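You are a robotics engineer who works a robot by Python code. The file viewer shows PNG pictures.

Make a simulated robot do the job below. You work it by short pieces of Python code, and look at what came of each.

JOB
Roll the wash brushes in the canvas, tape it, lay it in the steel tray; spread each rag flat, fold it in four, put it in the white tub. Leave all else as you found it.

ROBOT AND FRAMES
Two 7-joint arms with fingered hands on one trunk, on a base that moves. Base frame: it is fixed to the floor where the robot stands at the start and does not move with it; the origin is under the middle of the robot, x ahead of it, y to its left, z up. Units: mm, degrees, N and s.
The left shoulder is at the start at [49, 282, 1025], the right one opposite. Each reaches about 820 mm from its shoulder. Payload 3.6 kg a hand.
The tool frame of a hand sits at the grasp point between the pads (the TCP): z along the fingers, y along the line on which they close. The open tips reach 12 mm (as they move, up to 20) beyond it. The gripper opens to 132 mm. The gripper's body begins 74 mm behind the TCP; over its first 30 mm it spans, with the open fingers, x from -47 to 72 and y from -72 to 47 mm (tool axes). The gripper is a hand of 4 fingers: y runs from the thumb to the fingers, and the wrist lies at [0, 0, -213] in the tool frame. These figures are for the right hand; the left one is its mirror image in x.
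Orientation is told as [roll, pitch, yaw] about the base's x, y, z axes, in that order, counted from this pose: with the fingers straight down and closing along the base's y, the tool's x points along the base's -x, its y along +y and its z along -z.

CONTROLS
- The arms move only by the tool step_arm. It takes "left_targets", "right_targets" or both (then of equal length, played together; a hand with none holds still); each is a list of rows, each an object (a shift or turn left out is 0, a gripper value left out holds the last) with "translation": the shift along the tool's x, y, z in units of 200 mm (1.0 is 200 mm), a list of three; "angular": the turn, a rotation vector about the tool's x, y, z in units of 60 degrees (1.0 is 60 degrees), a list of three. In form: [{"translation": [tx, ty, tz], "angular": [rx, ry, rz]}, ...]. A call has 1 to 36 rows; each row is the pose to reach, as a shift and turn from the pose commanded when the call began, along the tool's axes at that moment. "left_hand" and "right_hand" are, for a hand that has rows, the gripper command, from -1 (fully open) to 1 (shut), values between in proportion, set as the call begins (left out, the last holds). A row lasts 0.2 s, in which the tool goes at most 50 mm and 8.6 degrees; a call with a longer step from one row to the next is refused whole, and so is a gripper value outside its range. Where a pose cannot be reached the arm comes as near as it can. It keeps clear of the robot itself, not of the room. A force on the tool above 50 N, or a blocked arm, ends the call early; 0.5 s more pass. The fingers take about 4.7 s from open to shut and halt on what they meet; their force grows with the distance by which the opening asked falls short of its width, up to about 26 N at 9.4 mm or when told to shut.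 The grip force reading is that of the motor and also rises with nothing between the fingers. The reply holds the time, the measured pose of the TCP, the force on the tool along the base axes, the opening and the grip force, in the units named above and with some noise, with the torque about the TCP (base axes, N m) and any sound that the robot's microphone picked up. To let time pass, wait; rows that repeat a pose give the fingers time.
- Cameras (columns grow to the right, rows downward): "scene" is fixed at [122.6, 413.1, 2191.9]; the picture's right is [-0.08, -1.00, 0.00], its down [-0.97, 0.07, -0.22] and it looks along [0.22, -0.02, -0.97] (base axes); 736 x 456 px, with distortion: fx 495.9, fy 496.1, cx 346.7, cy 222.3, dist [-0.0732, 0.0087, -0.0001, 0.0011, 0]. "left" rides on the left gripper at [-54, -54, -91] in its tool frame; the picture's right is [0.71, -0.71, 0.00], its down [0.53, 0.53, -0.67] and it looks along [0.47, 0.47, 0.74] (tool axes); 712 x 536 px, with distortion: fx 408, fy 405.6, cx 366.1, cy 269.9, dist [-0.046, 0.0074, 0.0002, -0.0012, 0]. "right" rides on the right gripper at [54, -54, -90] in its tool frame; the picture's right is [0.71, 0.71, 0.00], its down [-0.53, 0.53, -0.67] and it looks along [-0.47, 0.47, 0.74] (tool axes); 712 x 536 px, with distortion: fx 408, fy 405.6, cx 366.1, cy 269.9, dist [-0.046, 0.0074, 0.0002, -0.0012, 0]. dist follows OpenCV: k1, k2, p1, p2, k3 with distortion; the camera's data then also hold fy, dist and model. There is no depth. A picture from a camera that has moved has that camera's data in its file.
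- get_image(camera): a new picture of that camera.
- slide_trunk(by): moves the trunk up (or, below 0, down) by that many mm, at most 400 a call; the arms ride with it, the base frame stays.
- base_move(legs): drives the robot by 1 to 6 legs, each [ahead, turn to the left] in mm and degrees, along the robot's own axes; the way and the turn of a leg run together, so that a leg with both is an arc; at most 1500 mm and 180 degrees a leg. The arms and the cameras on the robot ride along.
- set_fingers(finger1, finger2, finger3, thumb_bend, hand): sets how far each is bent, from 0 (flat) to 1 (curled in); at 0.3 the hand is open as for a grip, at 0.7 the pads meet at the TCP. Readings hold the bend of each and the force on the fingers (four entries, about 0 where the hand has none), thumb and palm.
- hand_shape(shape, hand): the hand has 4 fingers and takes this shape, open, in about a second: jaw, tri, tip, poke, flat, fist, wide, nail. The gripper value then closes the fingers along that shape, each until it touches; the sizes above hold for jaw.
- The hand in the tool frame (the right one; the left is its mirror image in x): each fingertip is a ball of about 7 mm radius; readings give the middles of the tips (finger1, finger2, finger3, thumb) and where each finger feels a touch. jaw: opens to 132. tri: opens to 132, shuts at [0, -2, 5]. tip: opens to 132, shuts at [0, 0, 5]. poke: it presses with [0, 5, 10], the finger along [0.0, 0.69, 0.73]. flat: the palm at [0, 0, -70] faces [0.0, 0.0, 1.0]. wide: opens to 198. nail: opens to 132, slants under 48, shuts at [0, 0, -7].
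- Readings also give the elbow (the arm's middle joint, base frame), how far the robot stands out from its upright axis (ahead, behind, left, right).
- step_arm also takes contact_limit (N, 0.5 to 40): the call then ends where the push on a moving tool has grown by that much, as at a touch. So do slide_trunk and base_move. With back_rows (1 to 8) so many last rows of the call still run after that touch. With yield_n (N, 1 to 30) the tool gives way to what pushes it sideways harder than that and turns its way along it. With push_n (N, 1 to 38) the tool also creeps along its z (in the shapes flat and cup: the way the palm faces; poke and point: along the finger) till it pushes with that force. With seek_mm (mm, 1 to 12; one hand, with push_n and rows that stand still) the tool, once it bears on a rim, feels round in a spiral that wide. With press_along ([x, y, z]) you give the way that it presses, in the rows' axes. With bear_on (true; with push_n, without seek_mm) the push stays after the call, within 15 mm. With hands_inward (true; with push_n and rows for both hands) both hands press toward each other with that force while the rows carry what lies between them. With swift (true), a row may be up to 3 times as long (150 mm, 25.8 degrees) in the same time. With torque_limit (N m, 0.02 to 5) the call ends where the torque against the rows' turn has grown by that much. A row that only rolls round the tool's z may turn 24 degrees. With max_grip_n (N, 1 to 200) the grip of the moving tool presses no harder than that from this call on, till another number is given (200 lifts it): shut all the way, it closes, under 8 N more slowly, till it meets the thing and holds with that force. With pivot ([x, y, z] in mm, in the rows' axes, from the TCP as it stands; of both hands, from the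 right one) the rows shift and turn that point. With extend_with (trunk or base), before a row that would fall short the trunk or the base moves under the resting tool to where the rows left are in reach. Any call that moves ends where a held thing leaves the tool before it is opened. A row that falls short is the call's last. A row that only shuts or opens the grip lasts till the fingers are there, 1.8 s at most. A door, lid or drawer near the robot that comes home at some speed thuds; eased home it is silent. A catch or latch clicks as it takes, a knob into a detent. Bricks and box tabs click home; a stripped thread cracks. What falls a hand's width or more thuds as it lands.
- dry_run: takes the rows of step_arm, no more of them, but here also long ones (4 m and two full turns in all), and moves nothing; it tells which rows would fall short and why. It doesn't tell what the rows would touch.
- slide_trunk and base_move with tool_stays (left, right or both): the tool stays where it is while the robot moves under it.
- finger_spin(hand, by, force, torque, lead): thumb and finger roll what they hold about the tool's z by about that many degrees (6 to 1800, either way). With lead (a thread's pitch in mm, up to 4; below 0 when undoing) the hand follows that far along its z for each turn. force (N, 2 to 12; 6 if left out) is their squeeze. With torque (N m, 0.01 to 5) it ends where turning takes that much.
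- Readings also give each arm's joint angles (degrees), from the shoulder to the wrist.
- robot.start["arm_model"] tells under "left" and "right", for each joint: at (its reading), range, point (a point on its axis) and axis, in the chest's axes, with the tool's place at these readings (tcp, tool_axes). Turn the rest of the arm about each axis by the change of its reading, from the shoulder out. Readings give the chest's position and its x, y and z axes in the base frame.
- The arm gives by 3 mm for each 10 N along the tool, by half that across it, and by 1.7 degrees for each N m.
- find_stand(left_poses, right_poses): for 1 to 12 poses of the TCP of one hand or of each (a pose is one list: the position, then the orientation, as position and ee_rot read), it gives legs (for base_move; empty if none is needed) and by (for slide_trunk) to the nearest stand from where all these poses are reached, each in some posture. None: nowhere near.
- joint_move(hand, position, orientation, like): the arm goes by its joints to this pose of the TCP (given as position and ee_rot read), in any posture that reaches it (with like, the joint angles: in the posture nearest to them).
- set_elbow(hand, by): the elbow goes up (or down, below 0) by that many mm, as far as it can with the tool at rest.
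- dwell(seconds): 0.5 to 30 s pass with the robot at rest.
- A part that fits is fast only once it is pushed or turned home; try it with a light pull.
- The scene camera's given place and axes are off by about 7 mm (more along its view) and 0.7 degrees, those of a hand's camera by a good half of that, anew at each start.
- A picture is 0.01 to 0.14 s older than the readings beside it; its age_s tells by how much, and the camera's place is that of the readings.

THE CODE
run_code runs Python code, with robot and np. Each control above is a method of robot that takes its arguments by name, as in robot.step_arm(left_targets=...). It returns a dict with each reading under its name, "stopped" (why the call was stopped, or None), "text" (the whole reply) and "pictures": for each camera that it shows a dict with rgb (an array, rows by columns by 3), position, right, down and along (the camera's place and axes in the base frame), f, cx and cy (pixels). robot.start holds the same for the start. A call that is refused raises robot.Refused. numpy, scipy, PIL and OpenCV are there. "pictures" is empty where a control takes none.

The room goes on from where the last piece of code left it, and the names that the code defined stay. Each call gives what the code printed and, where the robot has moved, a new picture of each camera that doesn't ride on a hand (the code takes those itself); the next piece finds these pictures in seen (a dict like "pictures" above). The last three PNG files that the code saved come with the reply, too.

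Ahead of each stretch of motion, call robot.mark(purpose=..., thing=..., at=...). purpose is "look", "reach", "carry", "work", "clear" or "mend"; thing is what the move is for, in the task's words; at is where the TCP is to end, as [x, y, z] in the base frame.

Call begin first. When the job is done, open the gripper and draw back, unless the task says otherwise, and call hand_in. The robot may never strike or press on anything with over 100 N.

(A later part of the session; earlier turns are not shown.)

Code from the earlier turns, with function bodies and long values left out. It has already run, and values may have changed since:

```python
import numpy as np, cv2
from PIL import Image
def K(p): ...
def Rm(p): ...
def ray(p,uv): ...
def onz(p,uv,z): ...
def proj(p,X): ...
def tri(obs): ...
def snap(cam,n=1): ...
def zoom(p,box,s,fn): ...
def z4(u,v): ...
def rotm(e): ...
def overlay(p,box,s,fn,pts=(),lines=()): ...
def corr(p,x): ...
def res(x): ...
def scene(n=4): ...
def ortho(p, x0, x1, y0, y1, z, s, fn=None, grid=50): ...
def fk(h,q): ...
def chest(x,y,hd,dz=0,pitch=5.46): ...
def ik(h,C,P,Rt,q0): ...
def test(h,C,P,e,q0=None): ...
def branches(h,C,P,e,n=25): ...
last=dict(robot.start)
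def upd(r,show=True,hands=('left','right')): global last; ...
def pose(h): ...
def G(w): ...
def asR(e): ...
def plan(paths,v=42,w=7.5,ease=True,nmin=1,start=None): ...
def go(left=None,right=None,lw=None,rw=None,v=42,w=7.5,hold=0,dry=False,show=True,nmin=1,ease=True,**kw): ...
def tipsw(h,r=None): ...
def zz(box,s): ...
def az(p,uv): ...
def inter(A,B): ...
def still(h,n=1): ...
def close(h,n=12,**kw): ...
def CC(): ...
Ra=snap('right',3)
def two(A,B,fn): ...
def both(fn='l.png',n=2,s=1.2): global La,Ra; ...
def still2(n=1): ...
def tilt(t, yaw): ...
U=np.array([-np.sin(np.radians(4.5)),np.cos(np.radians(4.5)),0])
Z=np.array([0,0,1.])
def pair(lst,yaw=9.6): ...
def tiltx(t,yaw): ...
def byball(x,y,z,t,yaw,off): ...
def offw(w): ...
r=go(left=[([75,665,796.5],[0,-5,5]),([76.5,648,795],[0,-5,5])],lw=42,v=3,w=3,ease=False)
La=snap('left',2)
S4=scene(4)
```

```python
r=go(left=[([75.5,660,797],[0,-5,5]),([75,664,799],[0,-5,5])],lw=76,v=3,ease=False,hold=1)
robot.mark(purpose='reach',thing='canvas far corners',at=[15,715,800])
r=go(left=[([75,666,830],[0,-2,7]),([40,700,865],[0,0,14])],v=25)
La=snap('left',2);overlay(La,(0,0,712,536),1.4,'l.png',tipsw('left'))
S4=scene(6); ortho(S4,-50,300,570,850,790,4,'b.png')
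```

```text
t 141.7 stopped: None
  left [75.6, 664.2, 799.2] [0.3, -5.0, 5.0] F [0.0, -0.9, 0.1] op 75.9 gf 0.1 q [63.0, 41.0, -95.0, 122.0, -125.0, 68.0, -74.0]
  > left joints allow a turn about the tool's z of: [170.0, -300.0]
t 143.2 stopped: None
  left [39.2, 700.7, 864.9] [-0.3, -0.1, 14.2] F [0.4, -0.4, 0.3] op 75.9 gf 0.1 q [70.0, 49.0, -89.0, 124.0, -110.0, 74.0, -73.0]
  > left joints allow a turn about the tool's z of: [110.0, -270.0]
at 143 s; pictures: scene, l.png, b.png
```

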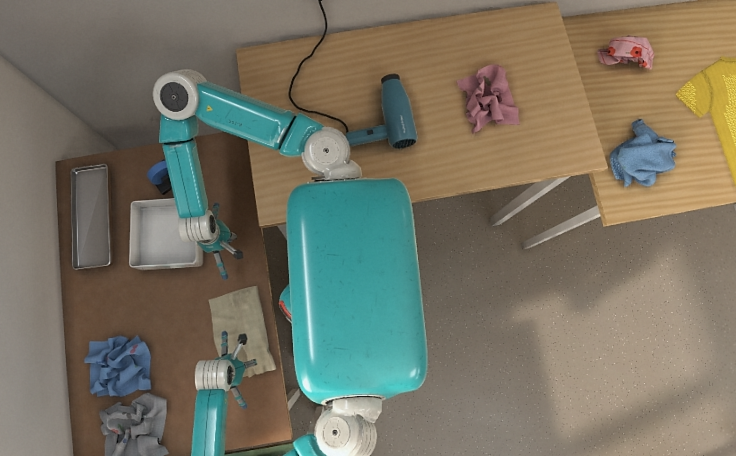

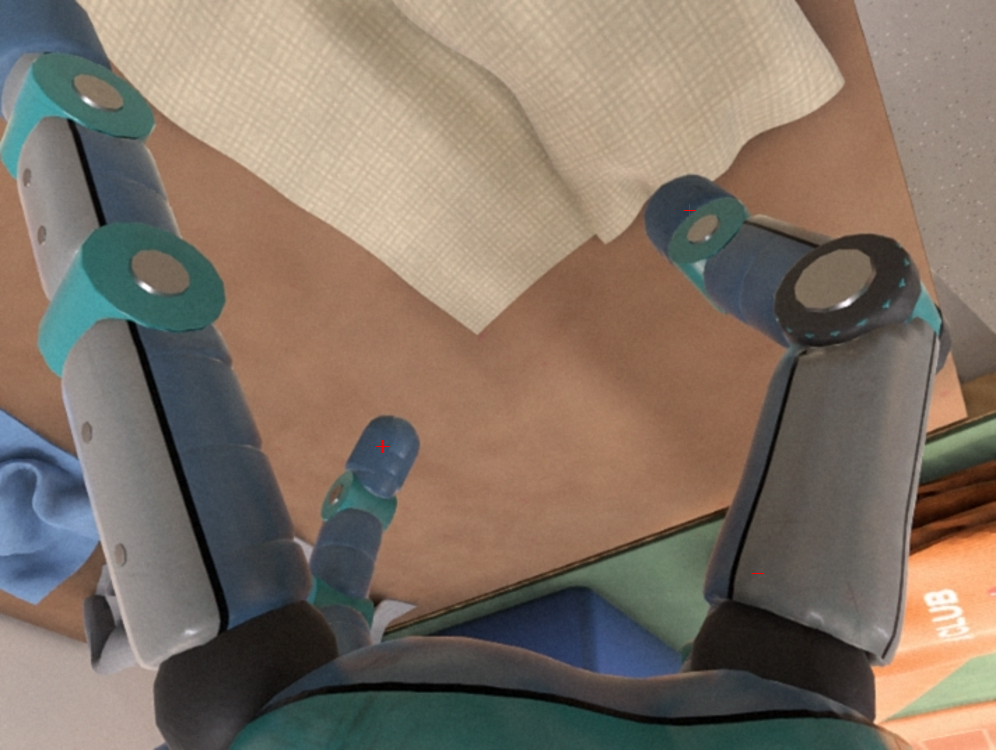

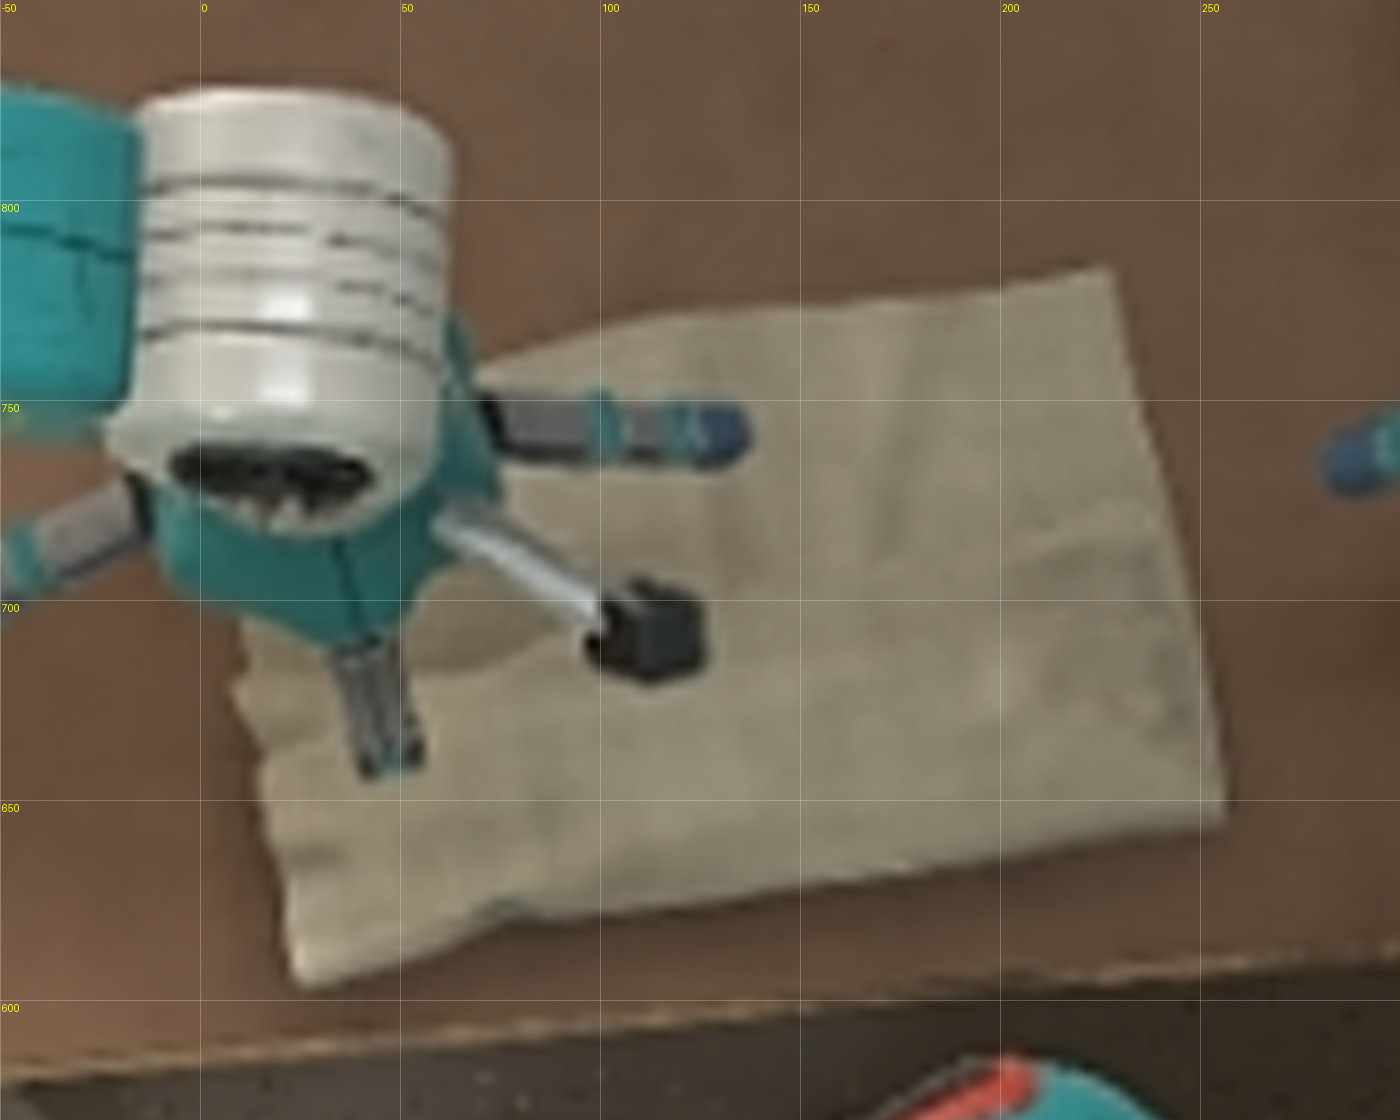

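```python
cl=onz(La,(478/1.4,333/1.4),782); print(cl)
views=[snap('left',3)]
ex=np.array([np.cos(np.radians(11)),np.sin(np.radians(11)),0]); eu=np.array([-ex[1],ex[0],0])
TL=cl+13*ex-24*eu; TR=np.array([219,763,782.]); print(TL)
r=go(left=[([25,705,850],[0,0,6])],right=[([280,725,890],[0,0,4]),([235,735,860],[0,0,3])],lw=26,rw=26,nmin=9) if False else None
r=go(left=[([32,702,858],[0,0,9]),([20,708,850],[0,0,4])],right=[([290,722,892],[0,0,4]),([232,728,858],[0,0,3])],lw=26,rw=26,nmin=9)
views+= [snap('left',3),snap('right',3)]
r=go(left=[([TL[0],TL[1],815],[0,0,3])],right=[([TR[0],TR[1],817],[0,0,3])],v=20)
both(n=3); views+=[La,Ra]
two(ortho(La,-40,140,600,790,782,4.5,None,10),ortho(Ra,110,290,630,820,784,4.5,None,10),'c.png')
two(Image.fromarray(views[1]['rgb']),Image.fromarray(views[2]['rgb']),'a.png')
```

```text
[ -1.6 739.8 782. ]
[ 15.8 718.8 782. ]
t 145.5 stopped: None
  left [19.9, 707.7, 850.3] [-0.1, 0.0, 3.7] F [0.0, -0.3, 0.1] op 25.5 gf 0.1 q [69.0, 51.0, -92.0, 122.0, -112.0, 71.0, -87.0]
  right [231.7, 727.9, 858.1] [0.0, -0.1, 2.9] F [0.0, 0.5, 0.0] op 25.2 gf 0.1 q [90.0, 22.0, -104.0, 102.0, 84.0, -60.0, 96.0]
  > left joints allow a turn about the tool's z of: [90.0, -280.0]
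  > right joints allow a turn about the tool's z of: [80.0, -260.0]
t 146.7 stopped: None
  left [16.2, 719.0, 815.2] [0.4, -0.1, 3.2] F [0.0, -0.6, 0.4] op 25.2 gf 0.1 q [66.0, 49.0, -94.0, 117.0, -116.0, 68.0, -90.0]
  right [219.0, 763.2, 817.5] [-0.1, -0.1, 2.8] F [-0.2, -0.1, 0.1] op 25.2 gf 0.1 q [85.0, 17.0, -104.0, 88.0, 85.0, -58.0, 86.0]
  > left joints allow a turn about the tool's z of: [110.0, -300.0]
  > right joints allow a turn about the tool's z of: [90.0, -250.0]
at 147 s; pictures: scene, l.png, c.png, a.png
```

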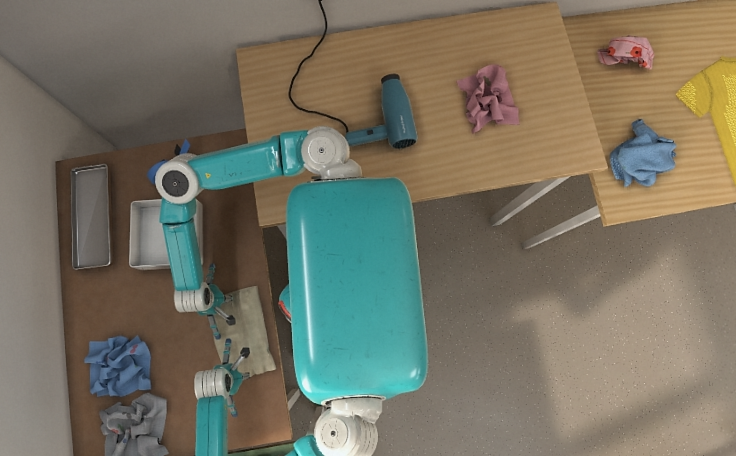

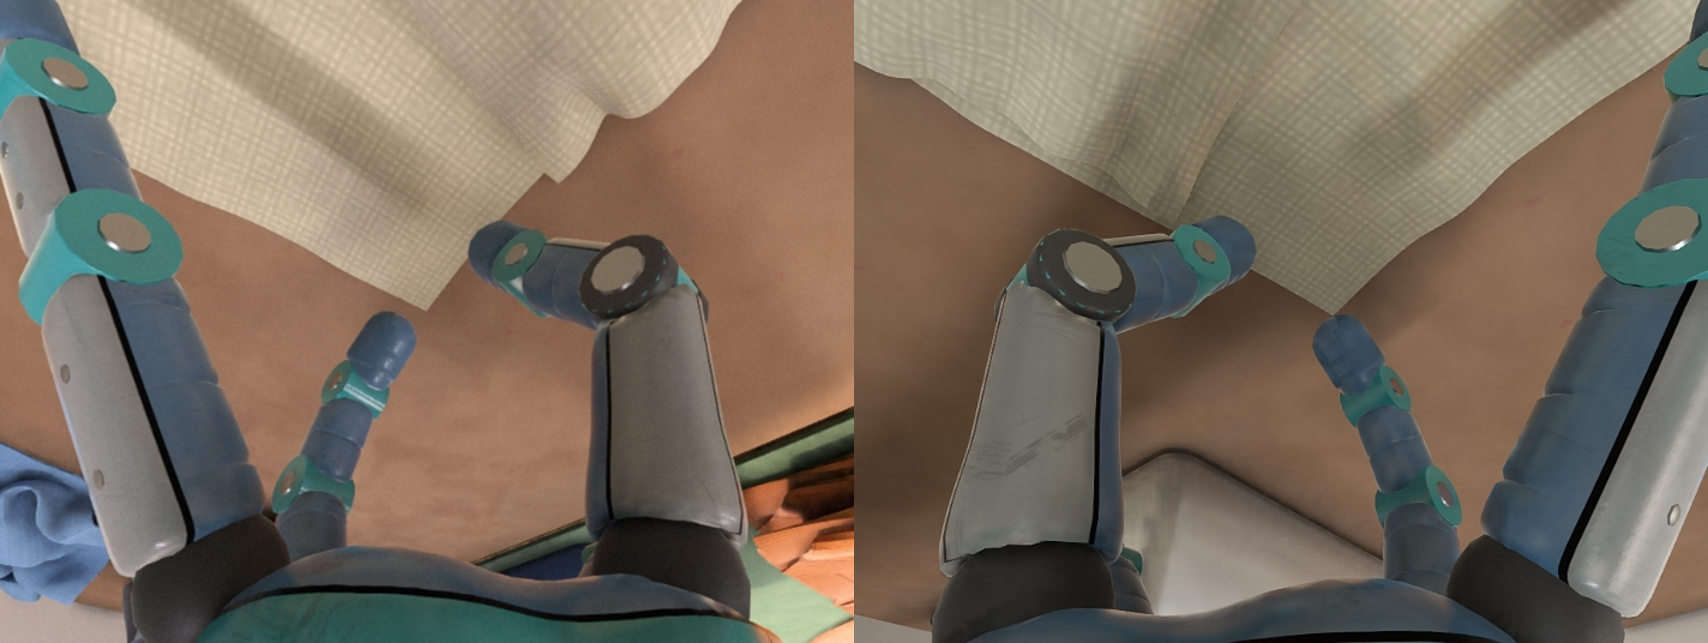

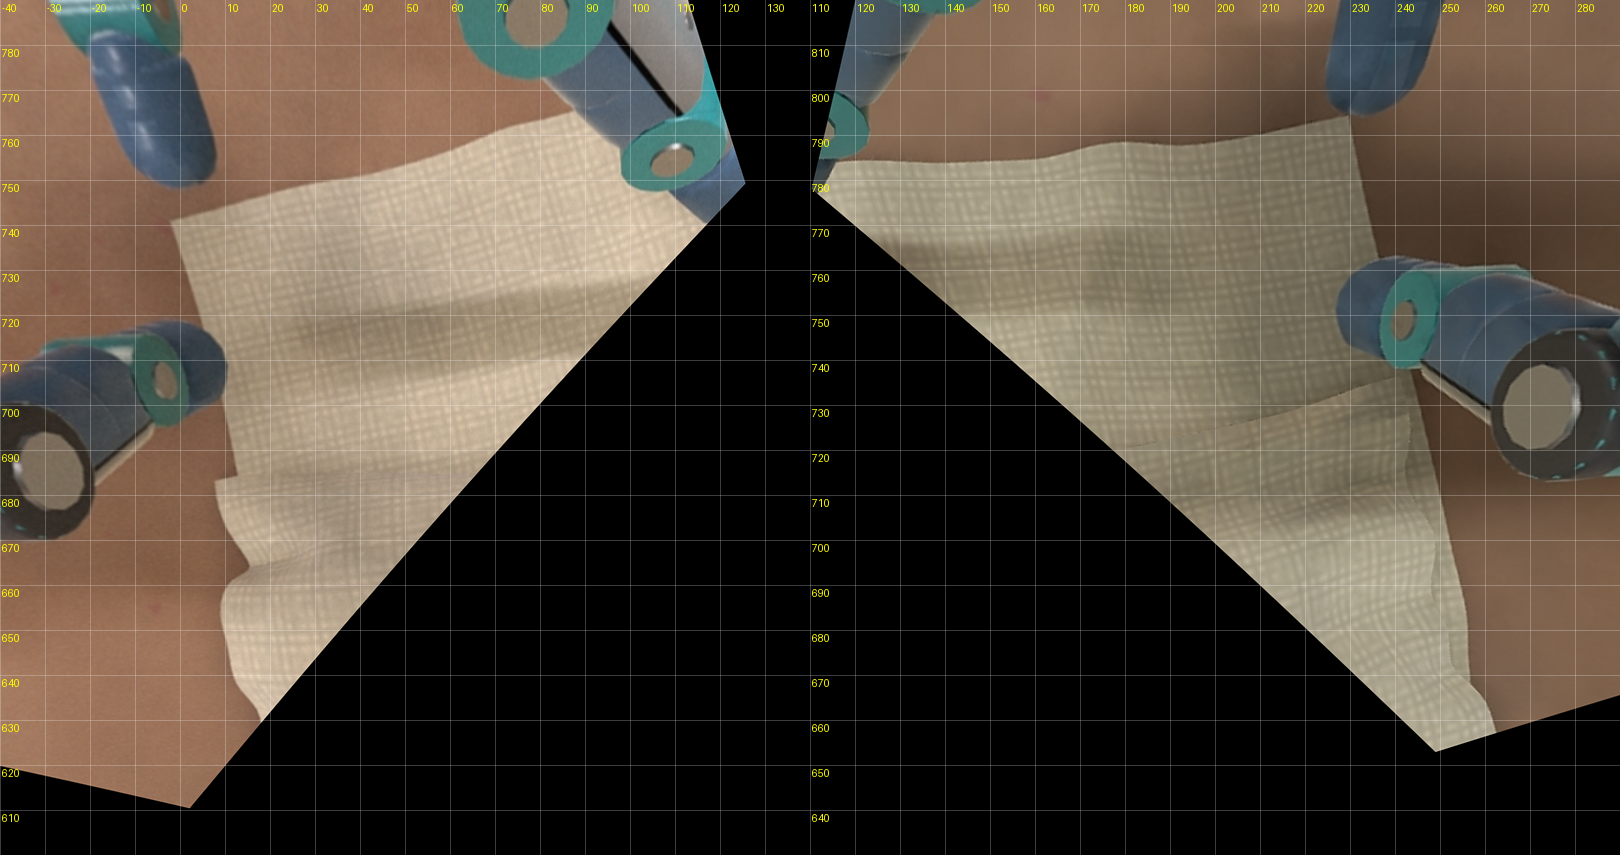

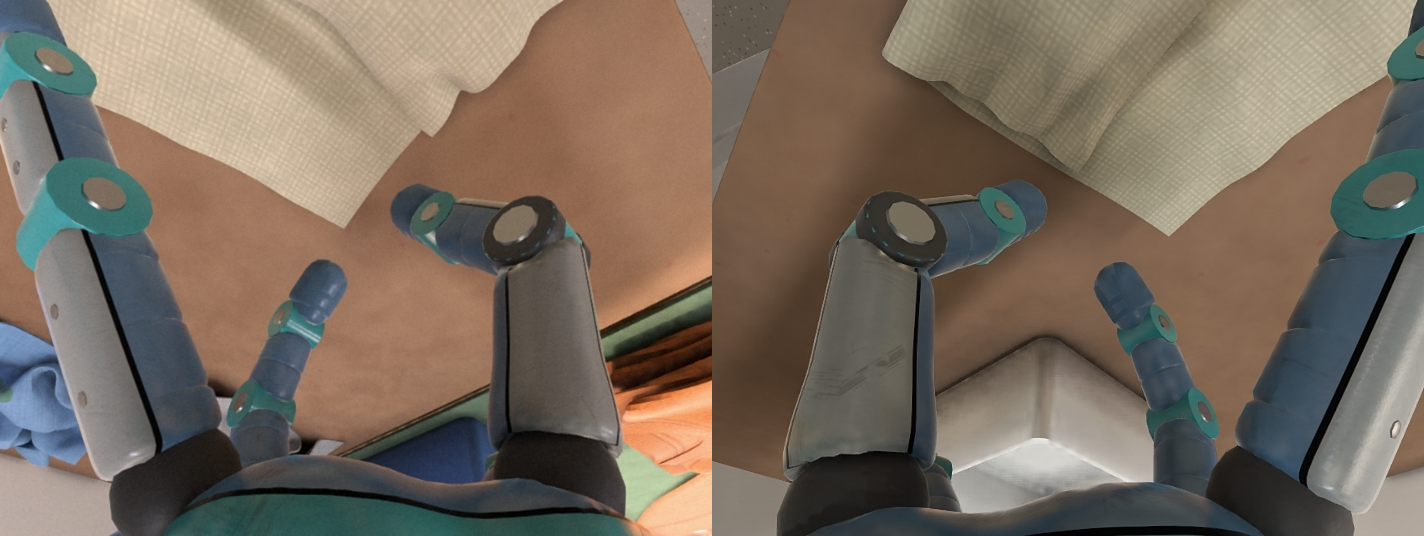

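```python
def pinch2(n=7,grip=20):
    r=upd(robot.step_arm(**still2(3),push_n=n),show=False)
    r=upd(robot.step_arm(**still2(4),push_n=n,left_hand=1,right_hand=1,max_grip_n=grip)); return r
r=go(left=[([19,721,796],)],right=[([218,767,798],)],v=10)
r=pinch2()
both('a.png')
robot.mark(purpose='work',thing='canvas far edge',at=[-15,838,805])
r=go(left=[([18,724,801],),([0,790,804],[0,0,8]),([-15,838,804],[0,0,10])],right=[([216,768,803],),([200,812,806],[0,0,8]),([189,860,806],[0,0,10])],v=14)
both()
S4=scene(4); ortho(S4,-100,300,620,920,790,3,'b.png')
```

```text
t 147.8 stopped: None
  left [19.0, 721.1, 795.4] [0.3, -0.1, 3.3] F [0.2, -0.6, 0.5] op 25.2 gf 0.0 q [64.0, 47.0, -94.0, 114.0, -117.0, 66.0, -90.0]
  right [217.5, 766.8, 797.7] [0.0, -0.1, 2.8] F [0.0, -0.1, 0.4] op 25.5 gf 0.1 q [83.0, 15.0, -105.0, 84.0, 84.0, -58.0, 85.0]
  > left joints allow a turn about the tool's z of: [110.0, -310.0]
  > right joints allow a turn about the tool's z of: [90.0, -250.0]
t 151.5 stopped: None
  left [19.5, 720.6, 793.9] [0.6, -0.1, 3.3] F [-0.9, 0.3, 7.2] op 0.0 gf 20.0 q [64.0, 47.0, -95.0, 113.0, -118.0, 66.0, -90.0]
  right [217.1, 767.0, 797.4] [0.1, -0.1, 2.8] F [0.9, -1.0, 7.5] op 0.0 gf 20.1 q [83.0, 15.0, -105.0, 84.0, 84.0, -58.0, 85.0]
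  > left joints allow a turn about the tool's z of: [110.0, -310.0]
  > right joints allow a turn about the tool's z of: [90.0, -250.0]
t 154.5 stopped: None
  left [-15.4, 838.5, 799.7] [-0.6, 0.1, 9.8] F [0.2, -0.4, 0.1] op 0.0 gf 19.9 q [67.0, 45.0, -90.0, 88.0, -102.0, 64.0, -110.0]
  right [189.3, 860.1, 803.3] [-0.1, 0.2, 10.4] F [-0.3, 0.0, -0.3] op 0.0 gf 20.4 q [80.0, 5.0, -97.0, 51.0, 93.0, -64.0, 52.0]
  > left joints allow a turn about the tool's z of: [60.0, -290.0]
  > right joints allow a turn about the tool's z of: [120.0, -220.0]
at 155 s; pictures: scene, a.png, l.png, b.png
```

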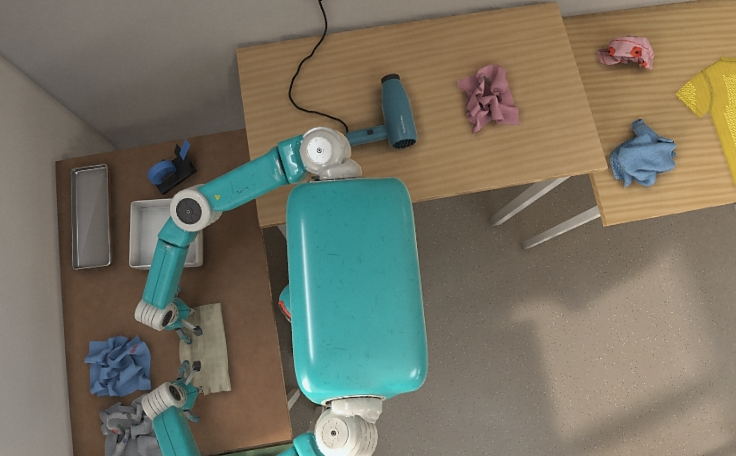

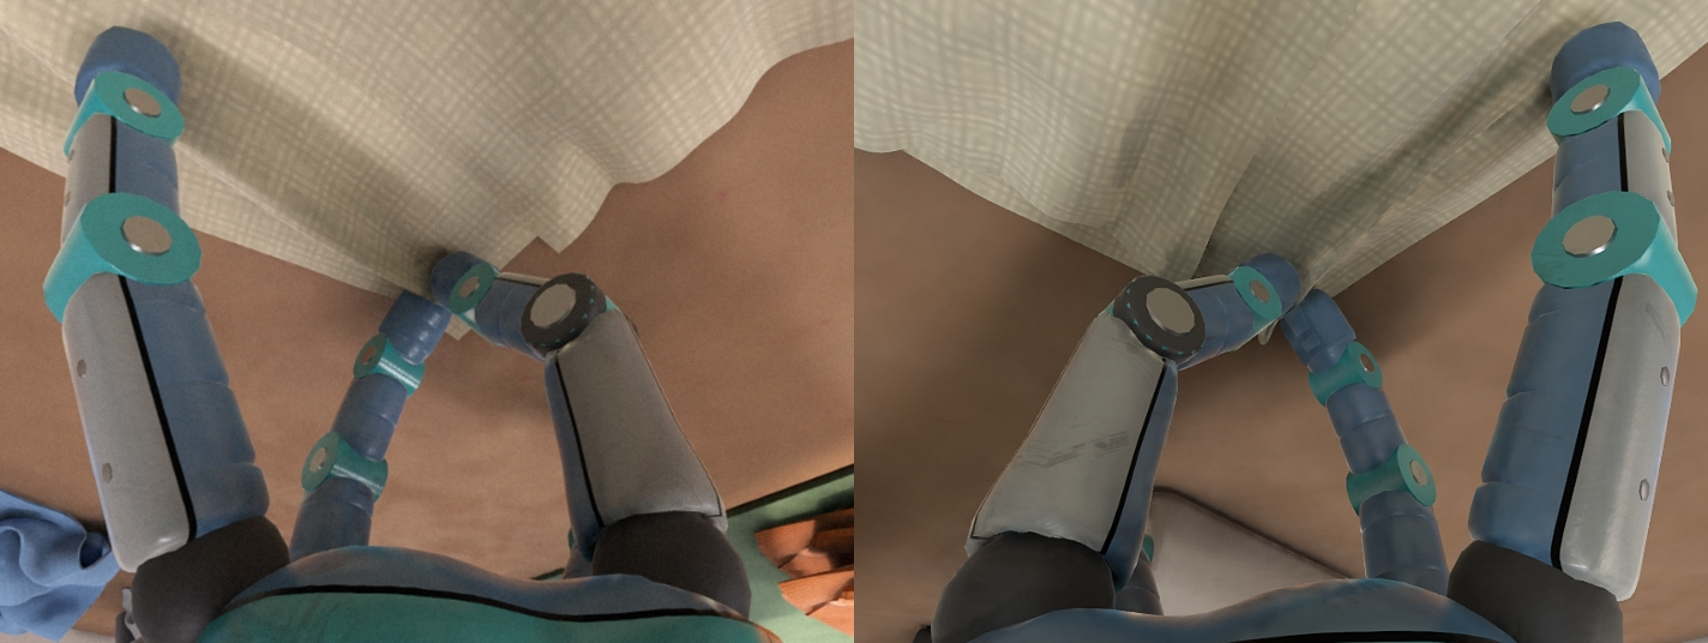

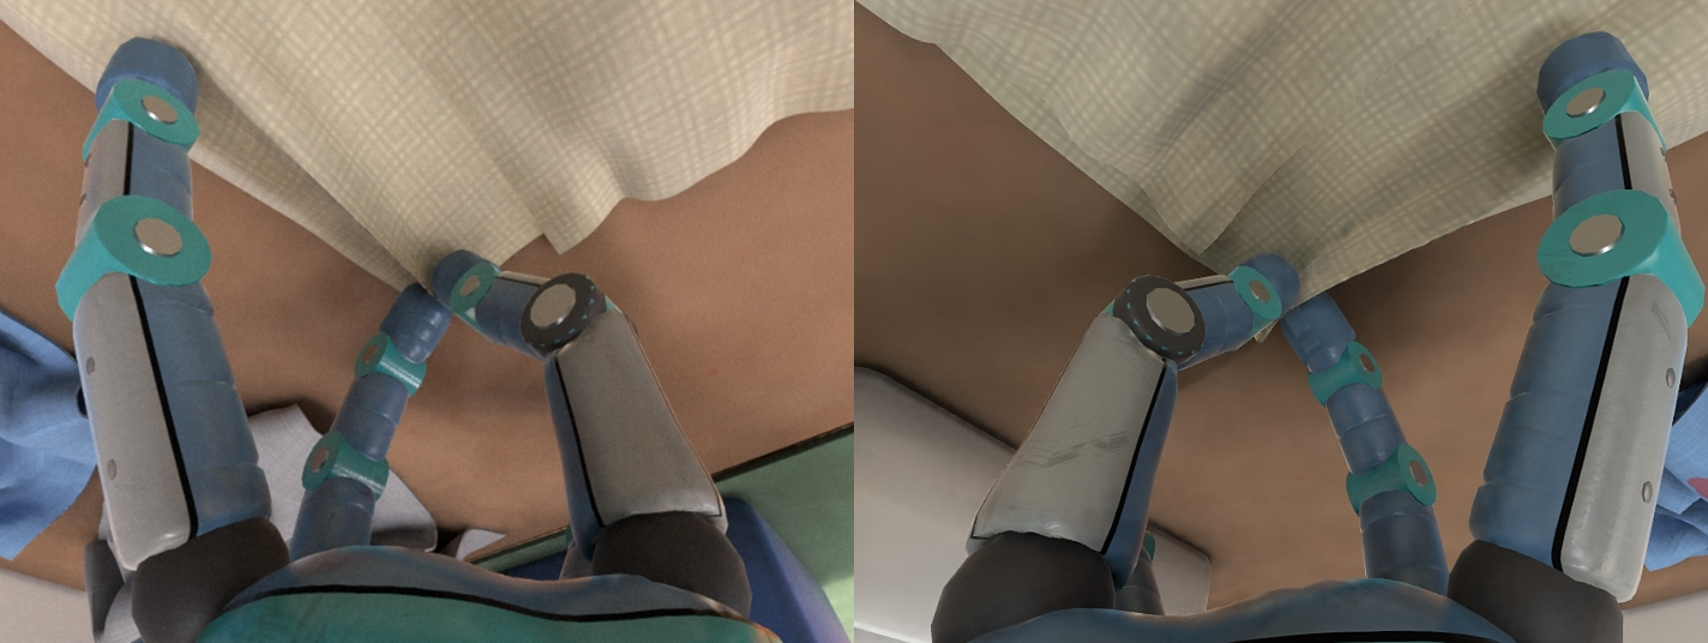

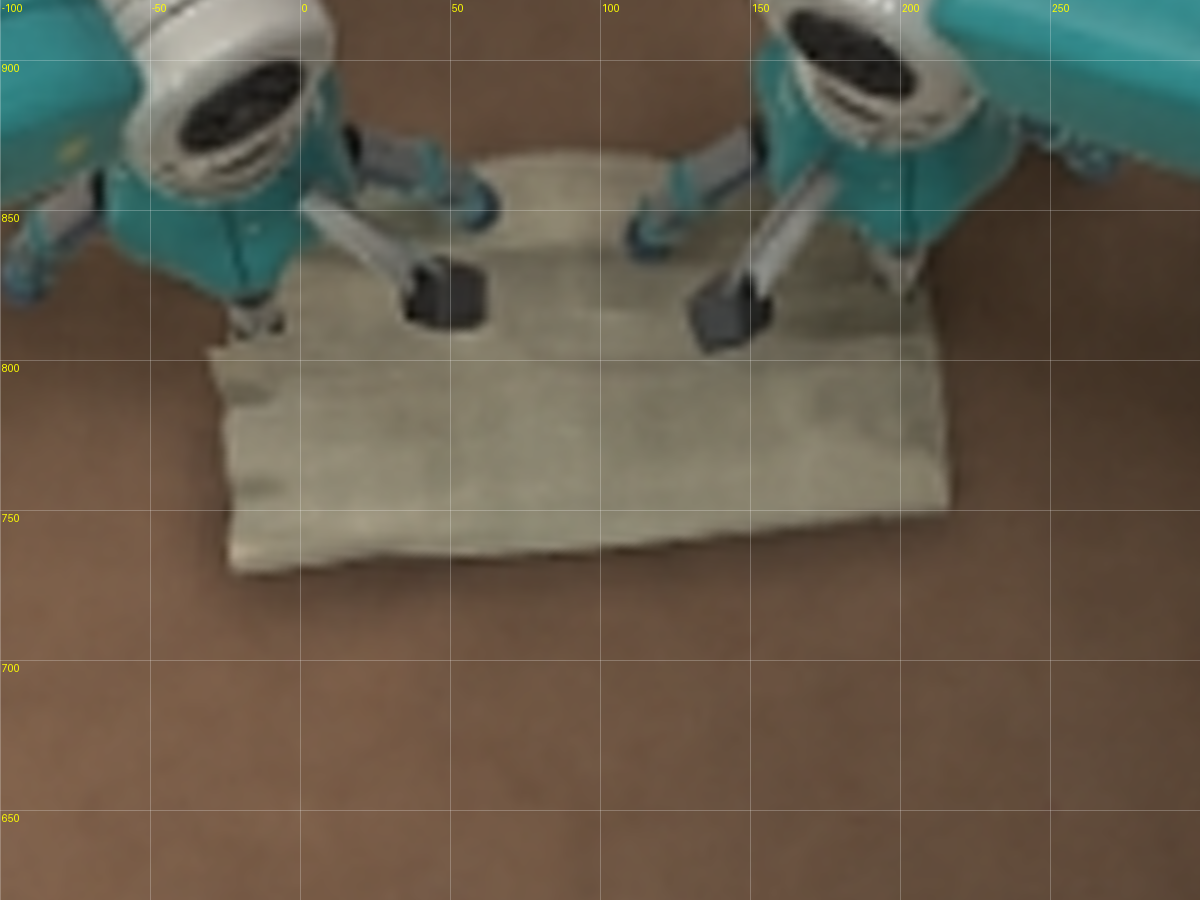

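```python
PL0=np.array([-15.4,838.5,795.])-108*U; PR0=np.array([189.3,860.1,797.5])-108*U
r=go(**pair([(104,25,0),(92,52,0),(68,74,0)],10),v=9)
both()
S4=scene(4); ortho(S4,-100,300,620,920,790,3,'b.png')
```

```text
t 157.1 stopped: None
  left [-12.2, 797.8, 869.0] [0.4, -0.1, 10.3] F [0.2, -0.2, -0.1] op 0.0 gf 20.0 q [72.0, 54.0, -88.0, 107.0, -102.0, 70.0, -100.0]
  right [192.3, 820.5, 871.3] [0.0, 0.2, 9.8] F [-0.5, 0.1, -0.2] op 0.0 gf 20.0 q [88.0, 15.0, -97.0, 75.0, 93.0, -66.0, 67.0]
  > left joints allow a turn about the tool's z of: [70.0, -290.0]
  > right joints allow a turn about the tool's z of: [100.0, -230.0]
at 157 s; pictures: scene, l.png, b.png
```

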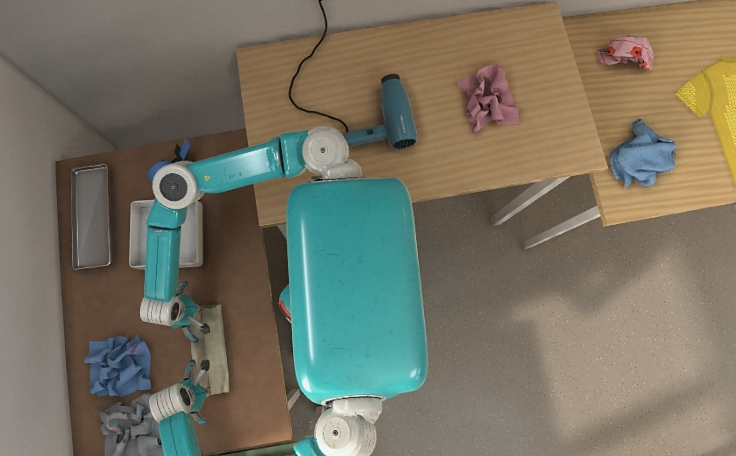

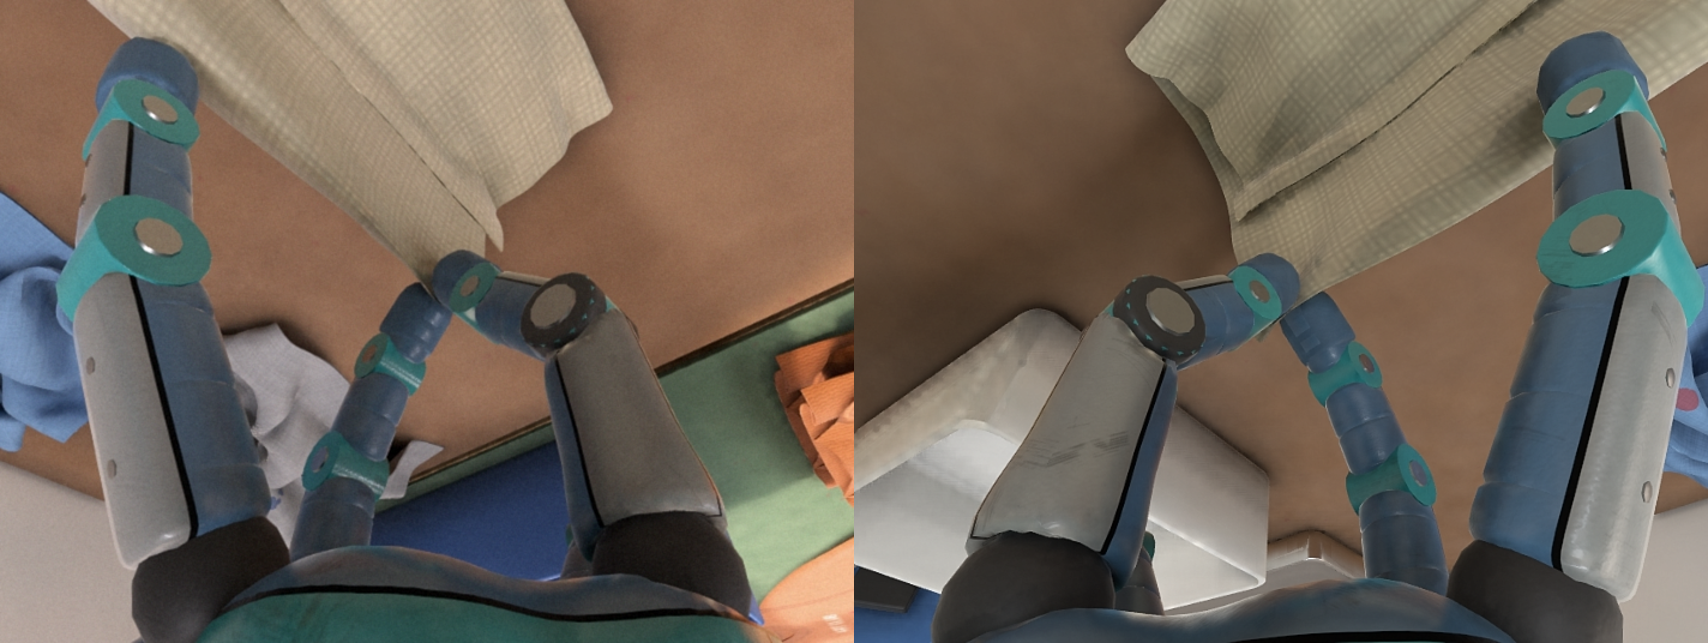

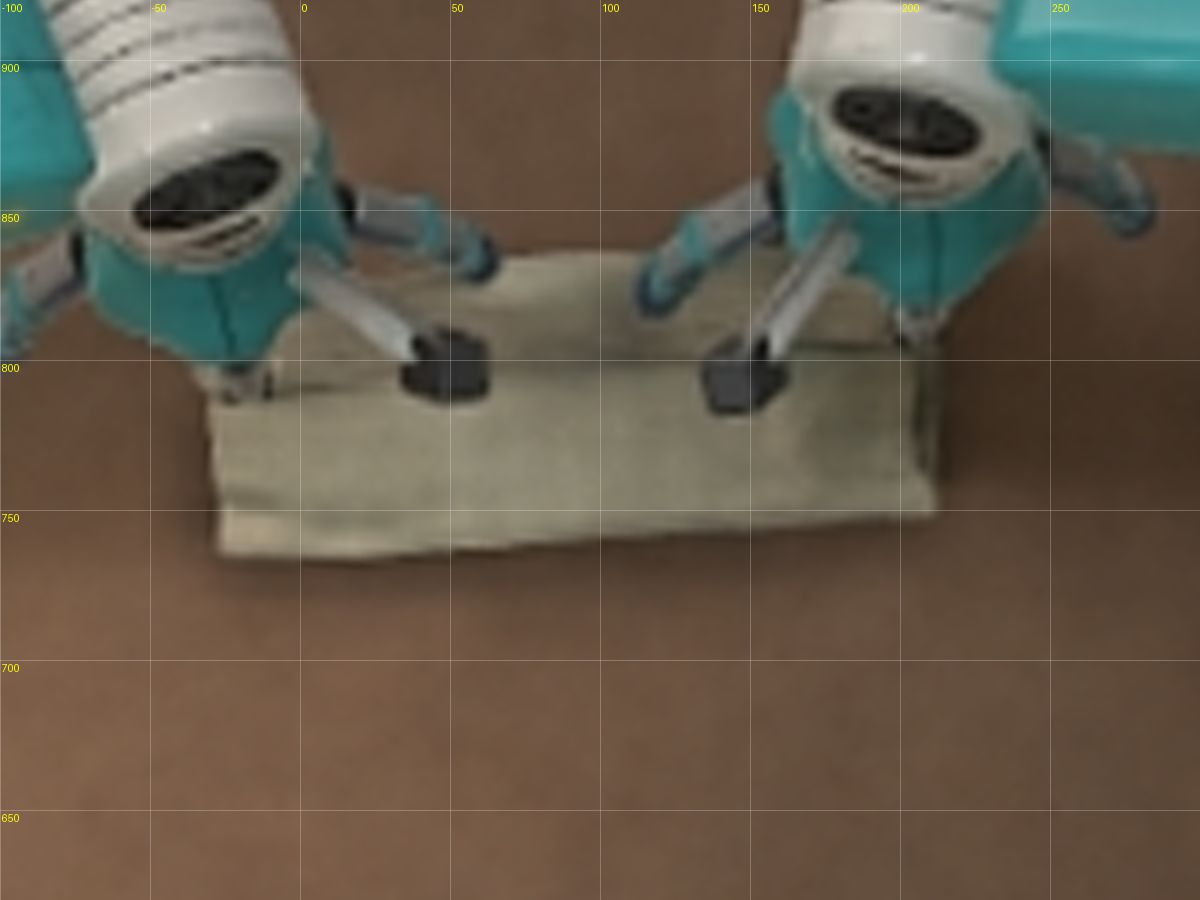

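```python
r=go(**pair([(58,86,0),(42,96,0)],10),v=6)
both()
S4=scene(4); ortho(S4,-100,300,620,920,790,3,'b.png')
```

```text
t 159.2 stopped: None
  left [-10.1, 773.3, 891.3] [-0.2, 0.1, 9.8] F [-0.2, -0.5, -0.1] op 0.0 gf 20.4 q [73.0, 56.0, -87.0, 114.0, -101.0, 72.0, -96.0]
  right [194.1, 793.8, 893.1] [0.0, 0.1, 9.8] F [-0.2, -0.1, -0.4] op 0.0 gf 20.3 q [92.0, 18.0, -97.0, 85.0, 94.0, -66.0, 73.0]
  > left joints allow a turn about the tool's z of: [70.0, -270.0]
  > right joints allow a turn about the tool's z of: [100.0, -240.0]
at 160 s; pictures: scene, l.png, b.png
```

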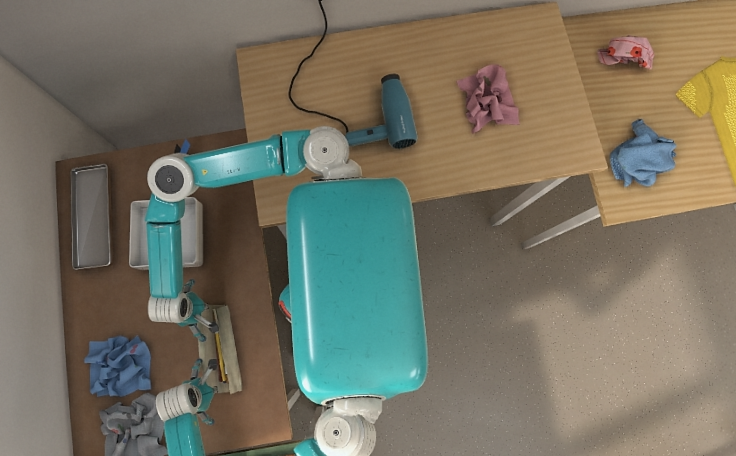

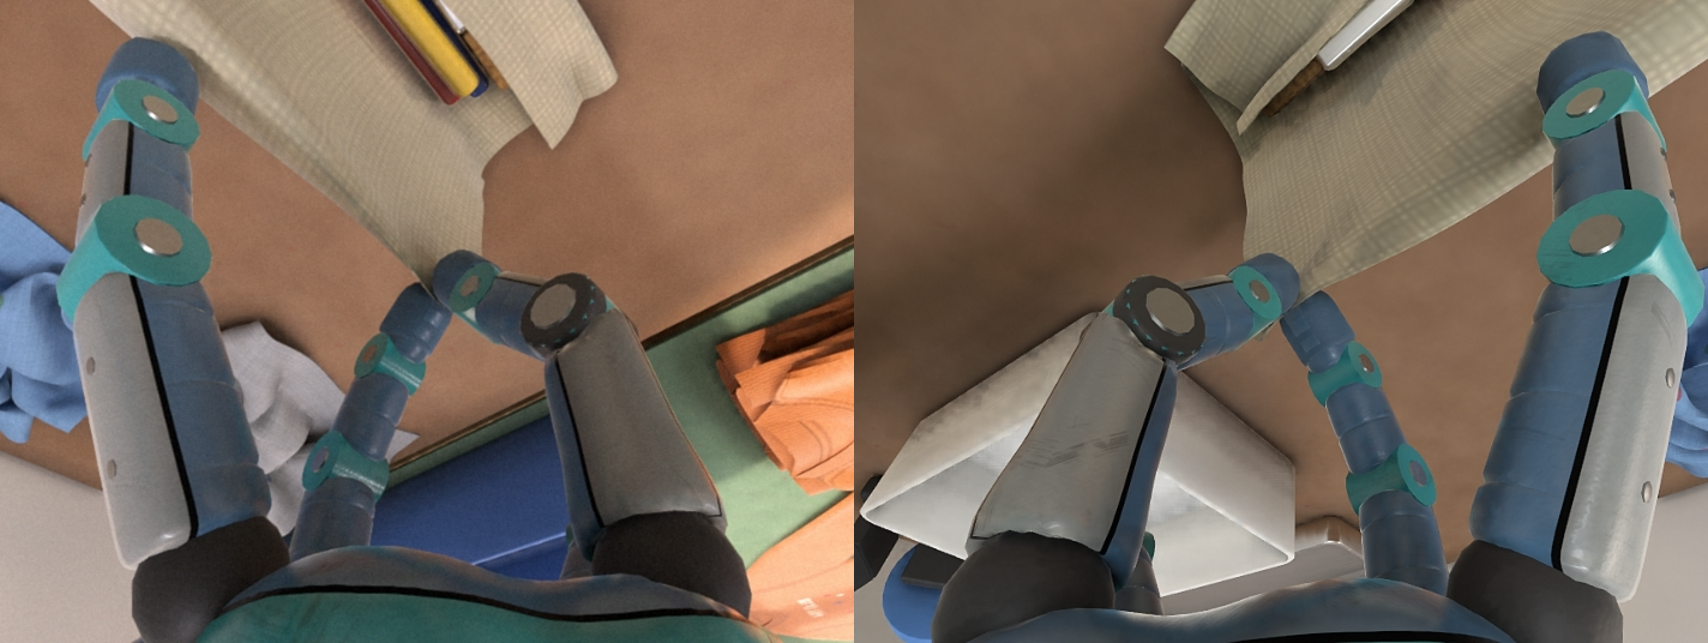

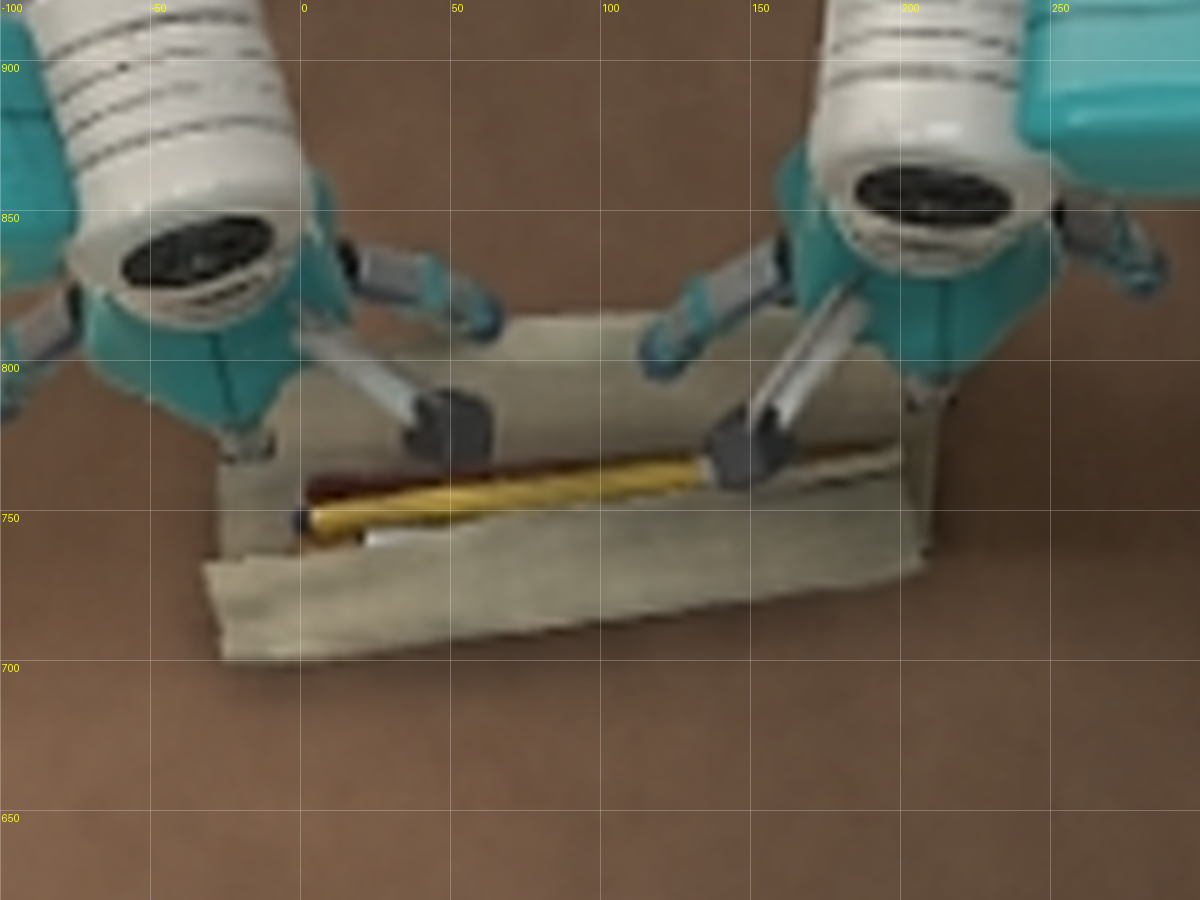

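```python
def sp(p,x,y,z=790): return tuple(proj(p,[x,y,z])[0])
print('flapL',tri([(La,(553/1.2,148/1.2)),(S4,sp(S4,-32,732))]))
print('foldL',tri([(La,(617/1.2,82/1.2)),(S4,sp(S4,-26,700))]))
print('flapR',tri([(Ra,((1240-854)/1.2,133/1.2)),(S4,sp(S4,200,770))]))
print('foldR',tri([(Ra,((1165-854)/1.2,46/1.2)),(S4,sp(S4,208,731))]))
print('yellowL',tri([(La,(468/1.2,88/1.2)),(S4,sp(S4,4,746))]))
print('redL',tri([(La,(450/1.2,100/1.2)),(S4,sp(S4,3,756))]))
La=snap('left',6);Ra=snap('right',6)
zoom(La,(270,0,540,160),5,'a.png');zoom(Ra,(230,0,500,160),5,'b.png')
```

```text
flapL (array([-32.8, 733.2, 795.4]), [2.8, 2.8])
foldL (array([-28.2, 702.6, 784.7]), [2.2, 2.2])
flapR (array([198.5, 766.2, 820.9]), [4.0, 4.0])
foldR (array([210.5, 735.6, 781.8]), [3.3, 3.3])
yellowL (array([  2. , 749.5, 784.7]), [2.7, 2.7])
redL (array([  2. , 758.1, 787. ]), [1.5, 1.5])
at 161 s; pictures: a.png, b.png
```

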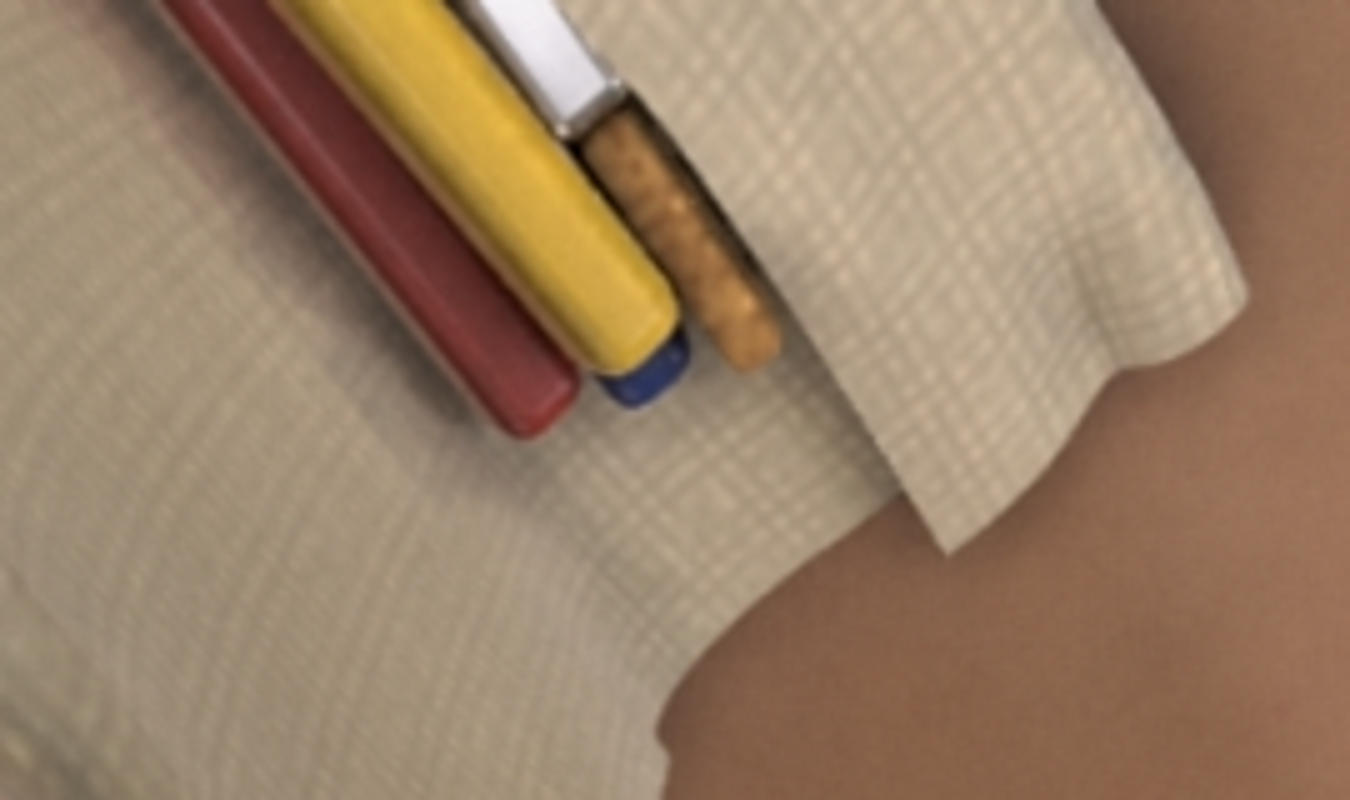

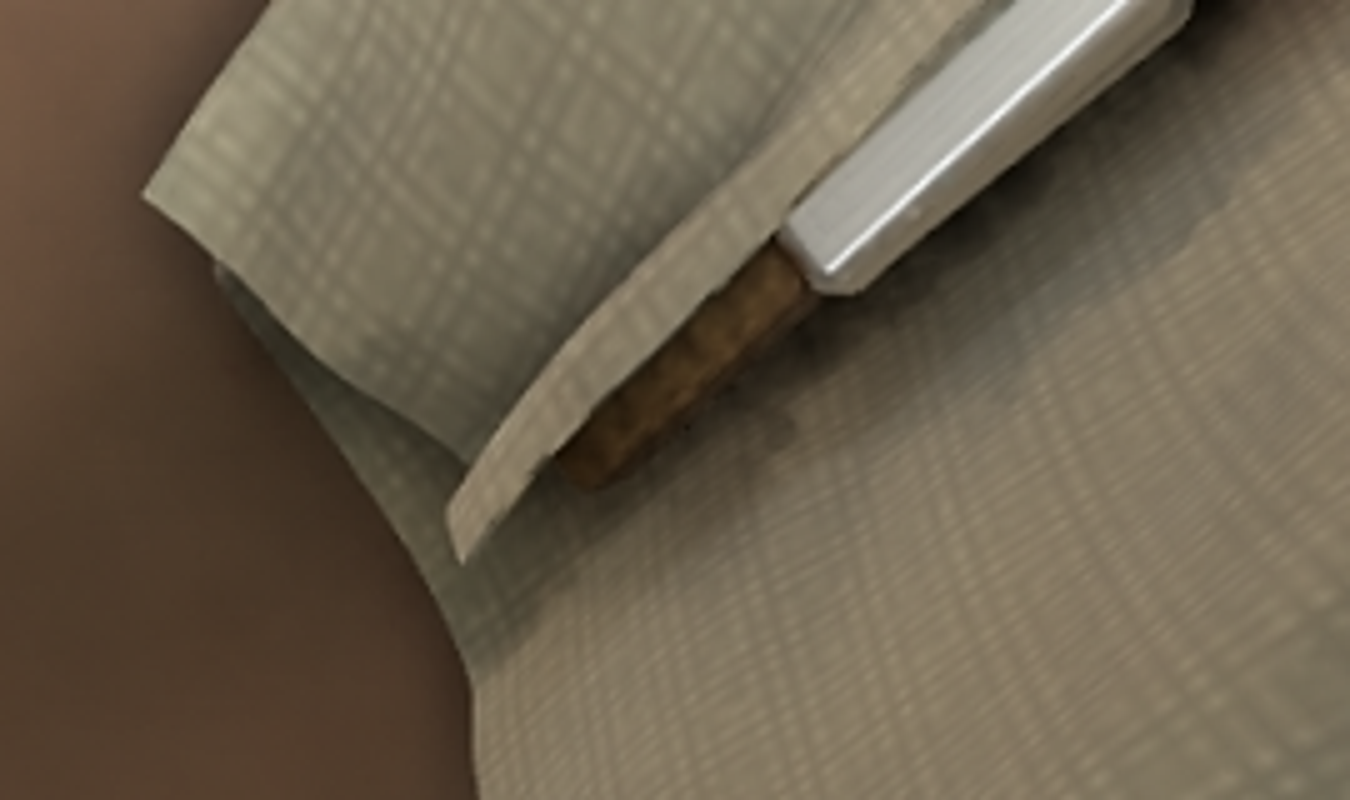

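```python
def pair2(l,r_,yaw=10):
    return dict(left=[(PL0+U*u+Z*z,tilt(t,yaw)) for u,z,t in l],right=[(PR0+U*u+Z*z,tilt(t,yaw)) for u,z,t in r_])
r=go(**pair2([(36,110,0)],[(40,101,0)]),v=3)
both()
S4=scene(4); ortho(S4,-100,300,620,920,790,3,'b.png')
```

```text
t 163.2 stopped: None
  left [-10.1, 766.6, 904.9] [-0.2, 0.1, 9.8] F [0.5, -0.3, -0.1] op 0.0 gf 20.2 q [74.0, 58.0, -86.0, 117.0, -100.0, 73.0, -95.0]
  right [195.0, 792.5, 898.7] [0.1, -0.1, 10.1] F [-0.6, 0.0, 0.0] op 0.0 gf 20.0 q [93.0, 18.0, -97.0, 85.0, 94.0, -66.0, 74.0]
  > left joints allow a turn about the tool's z of: [80.0, -270.0]
  > right joints allow a turn about the tool's z of: [100.0, -240.0]
at 164 s; pictures: scene, l.png, b.png
```

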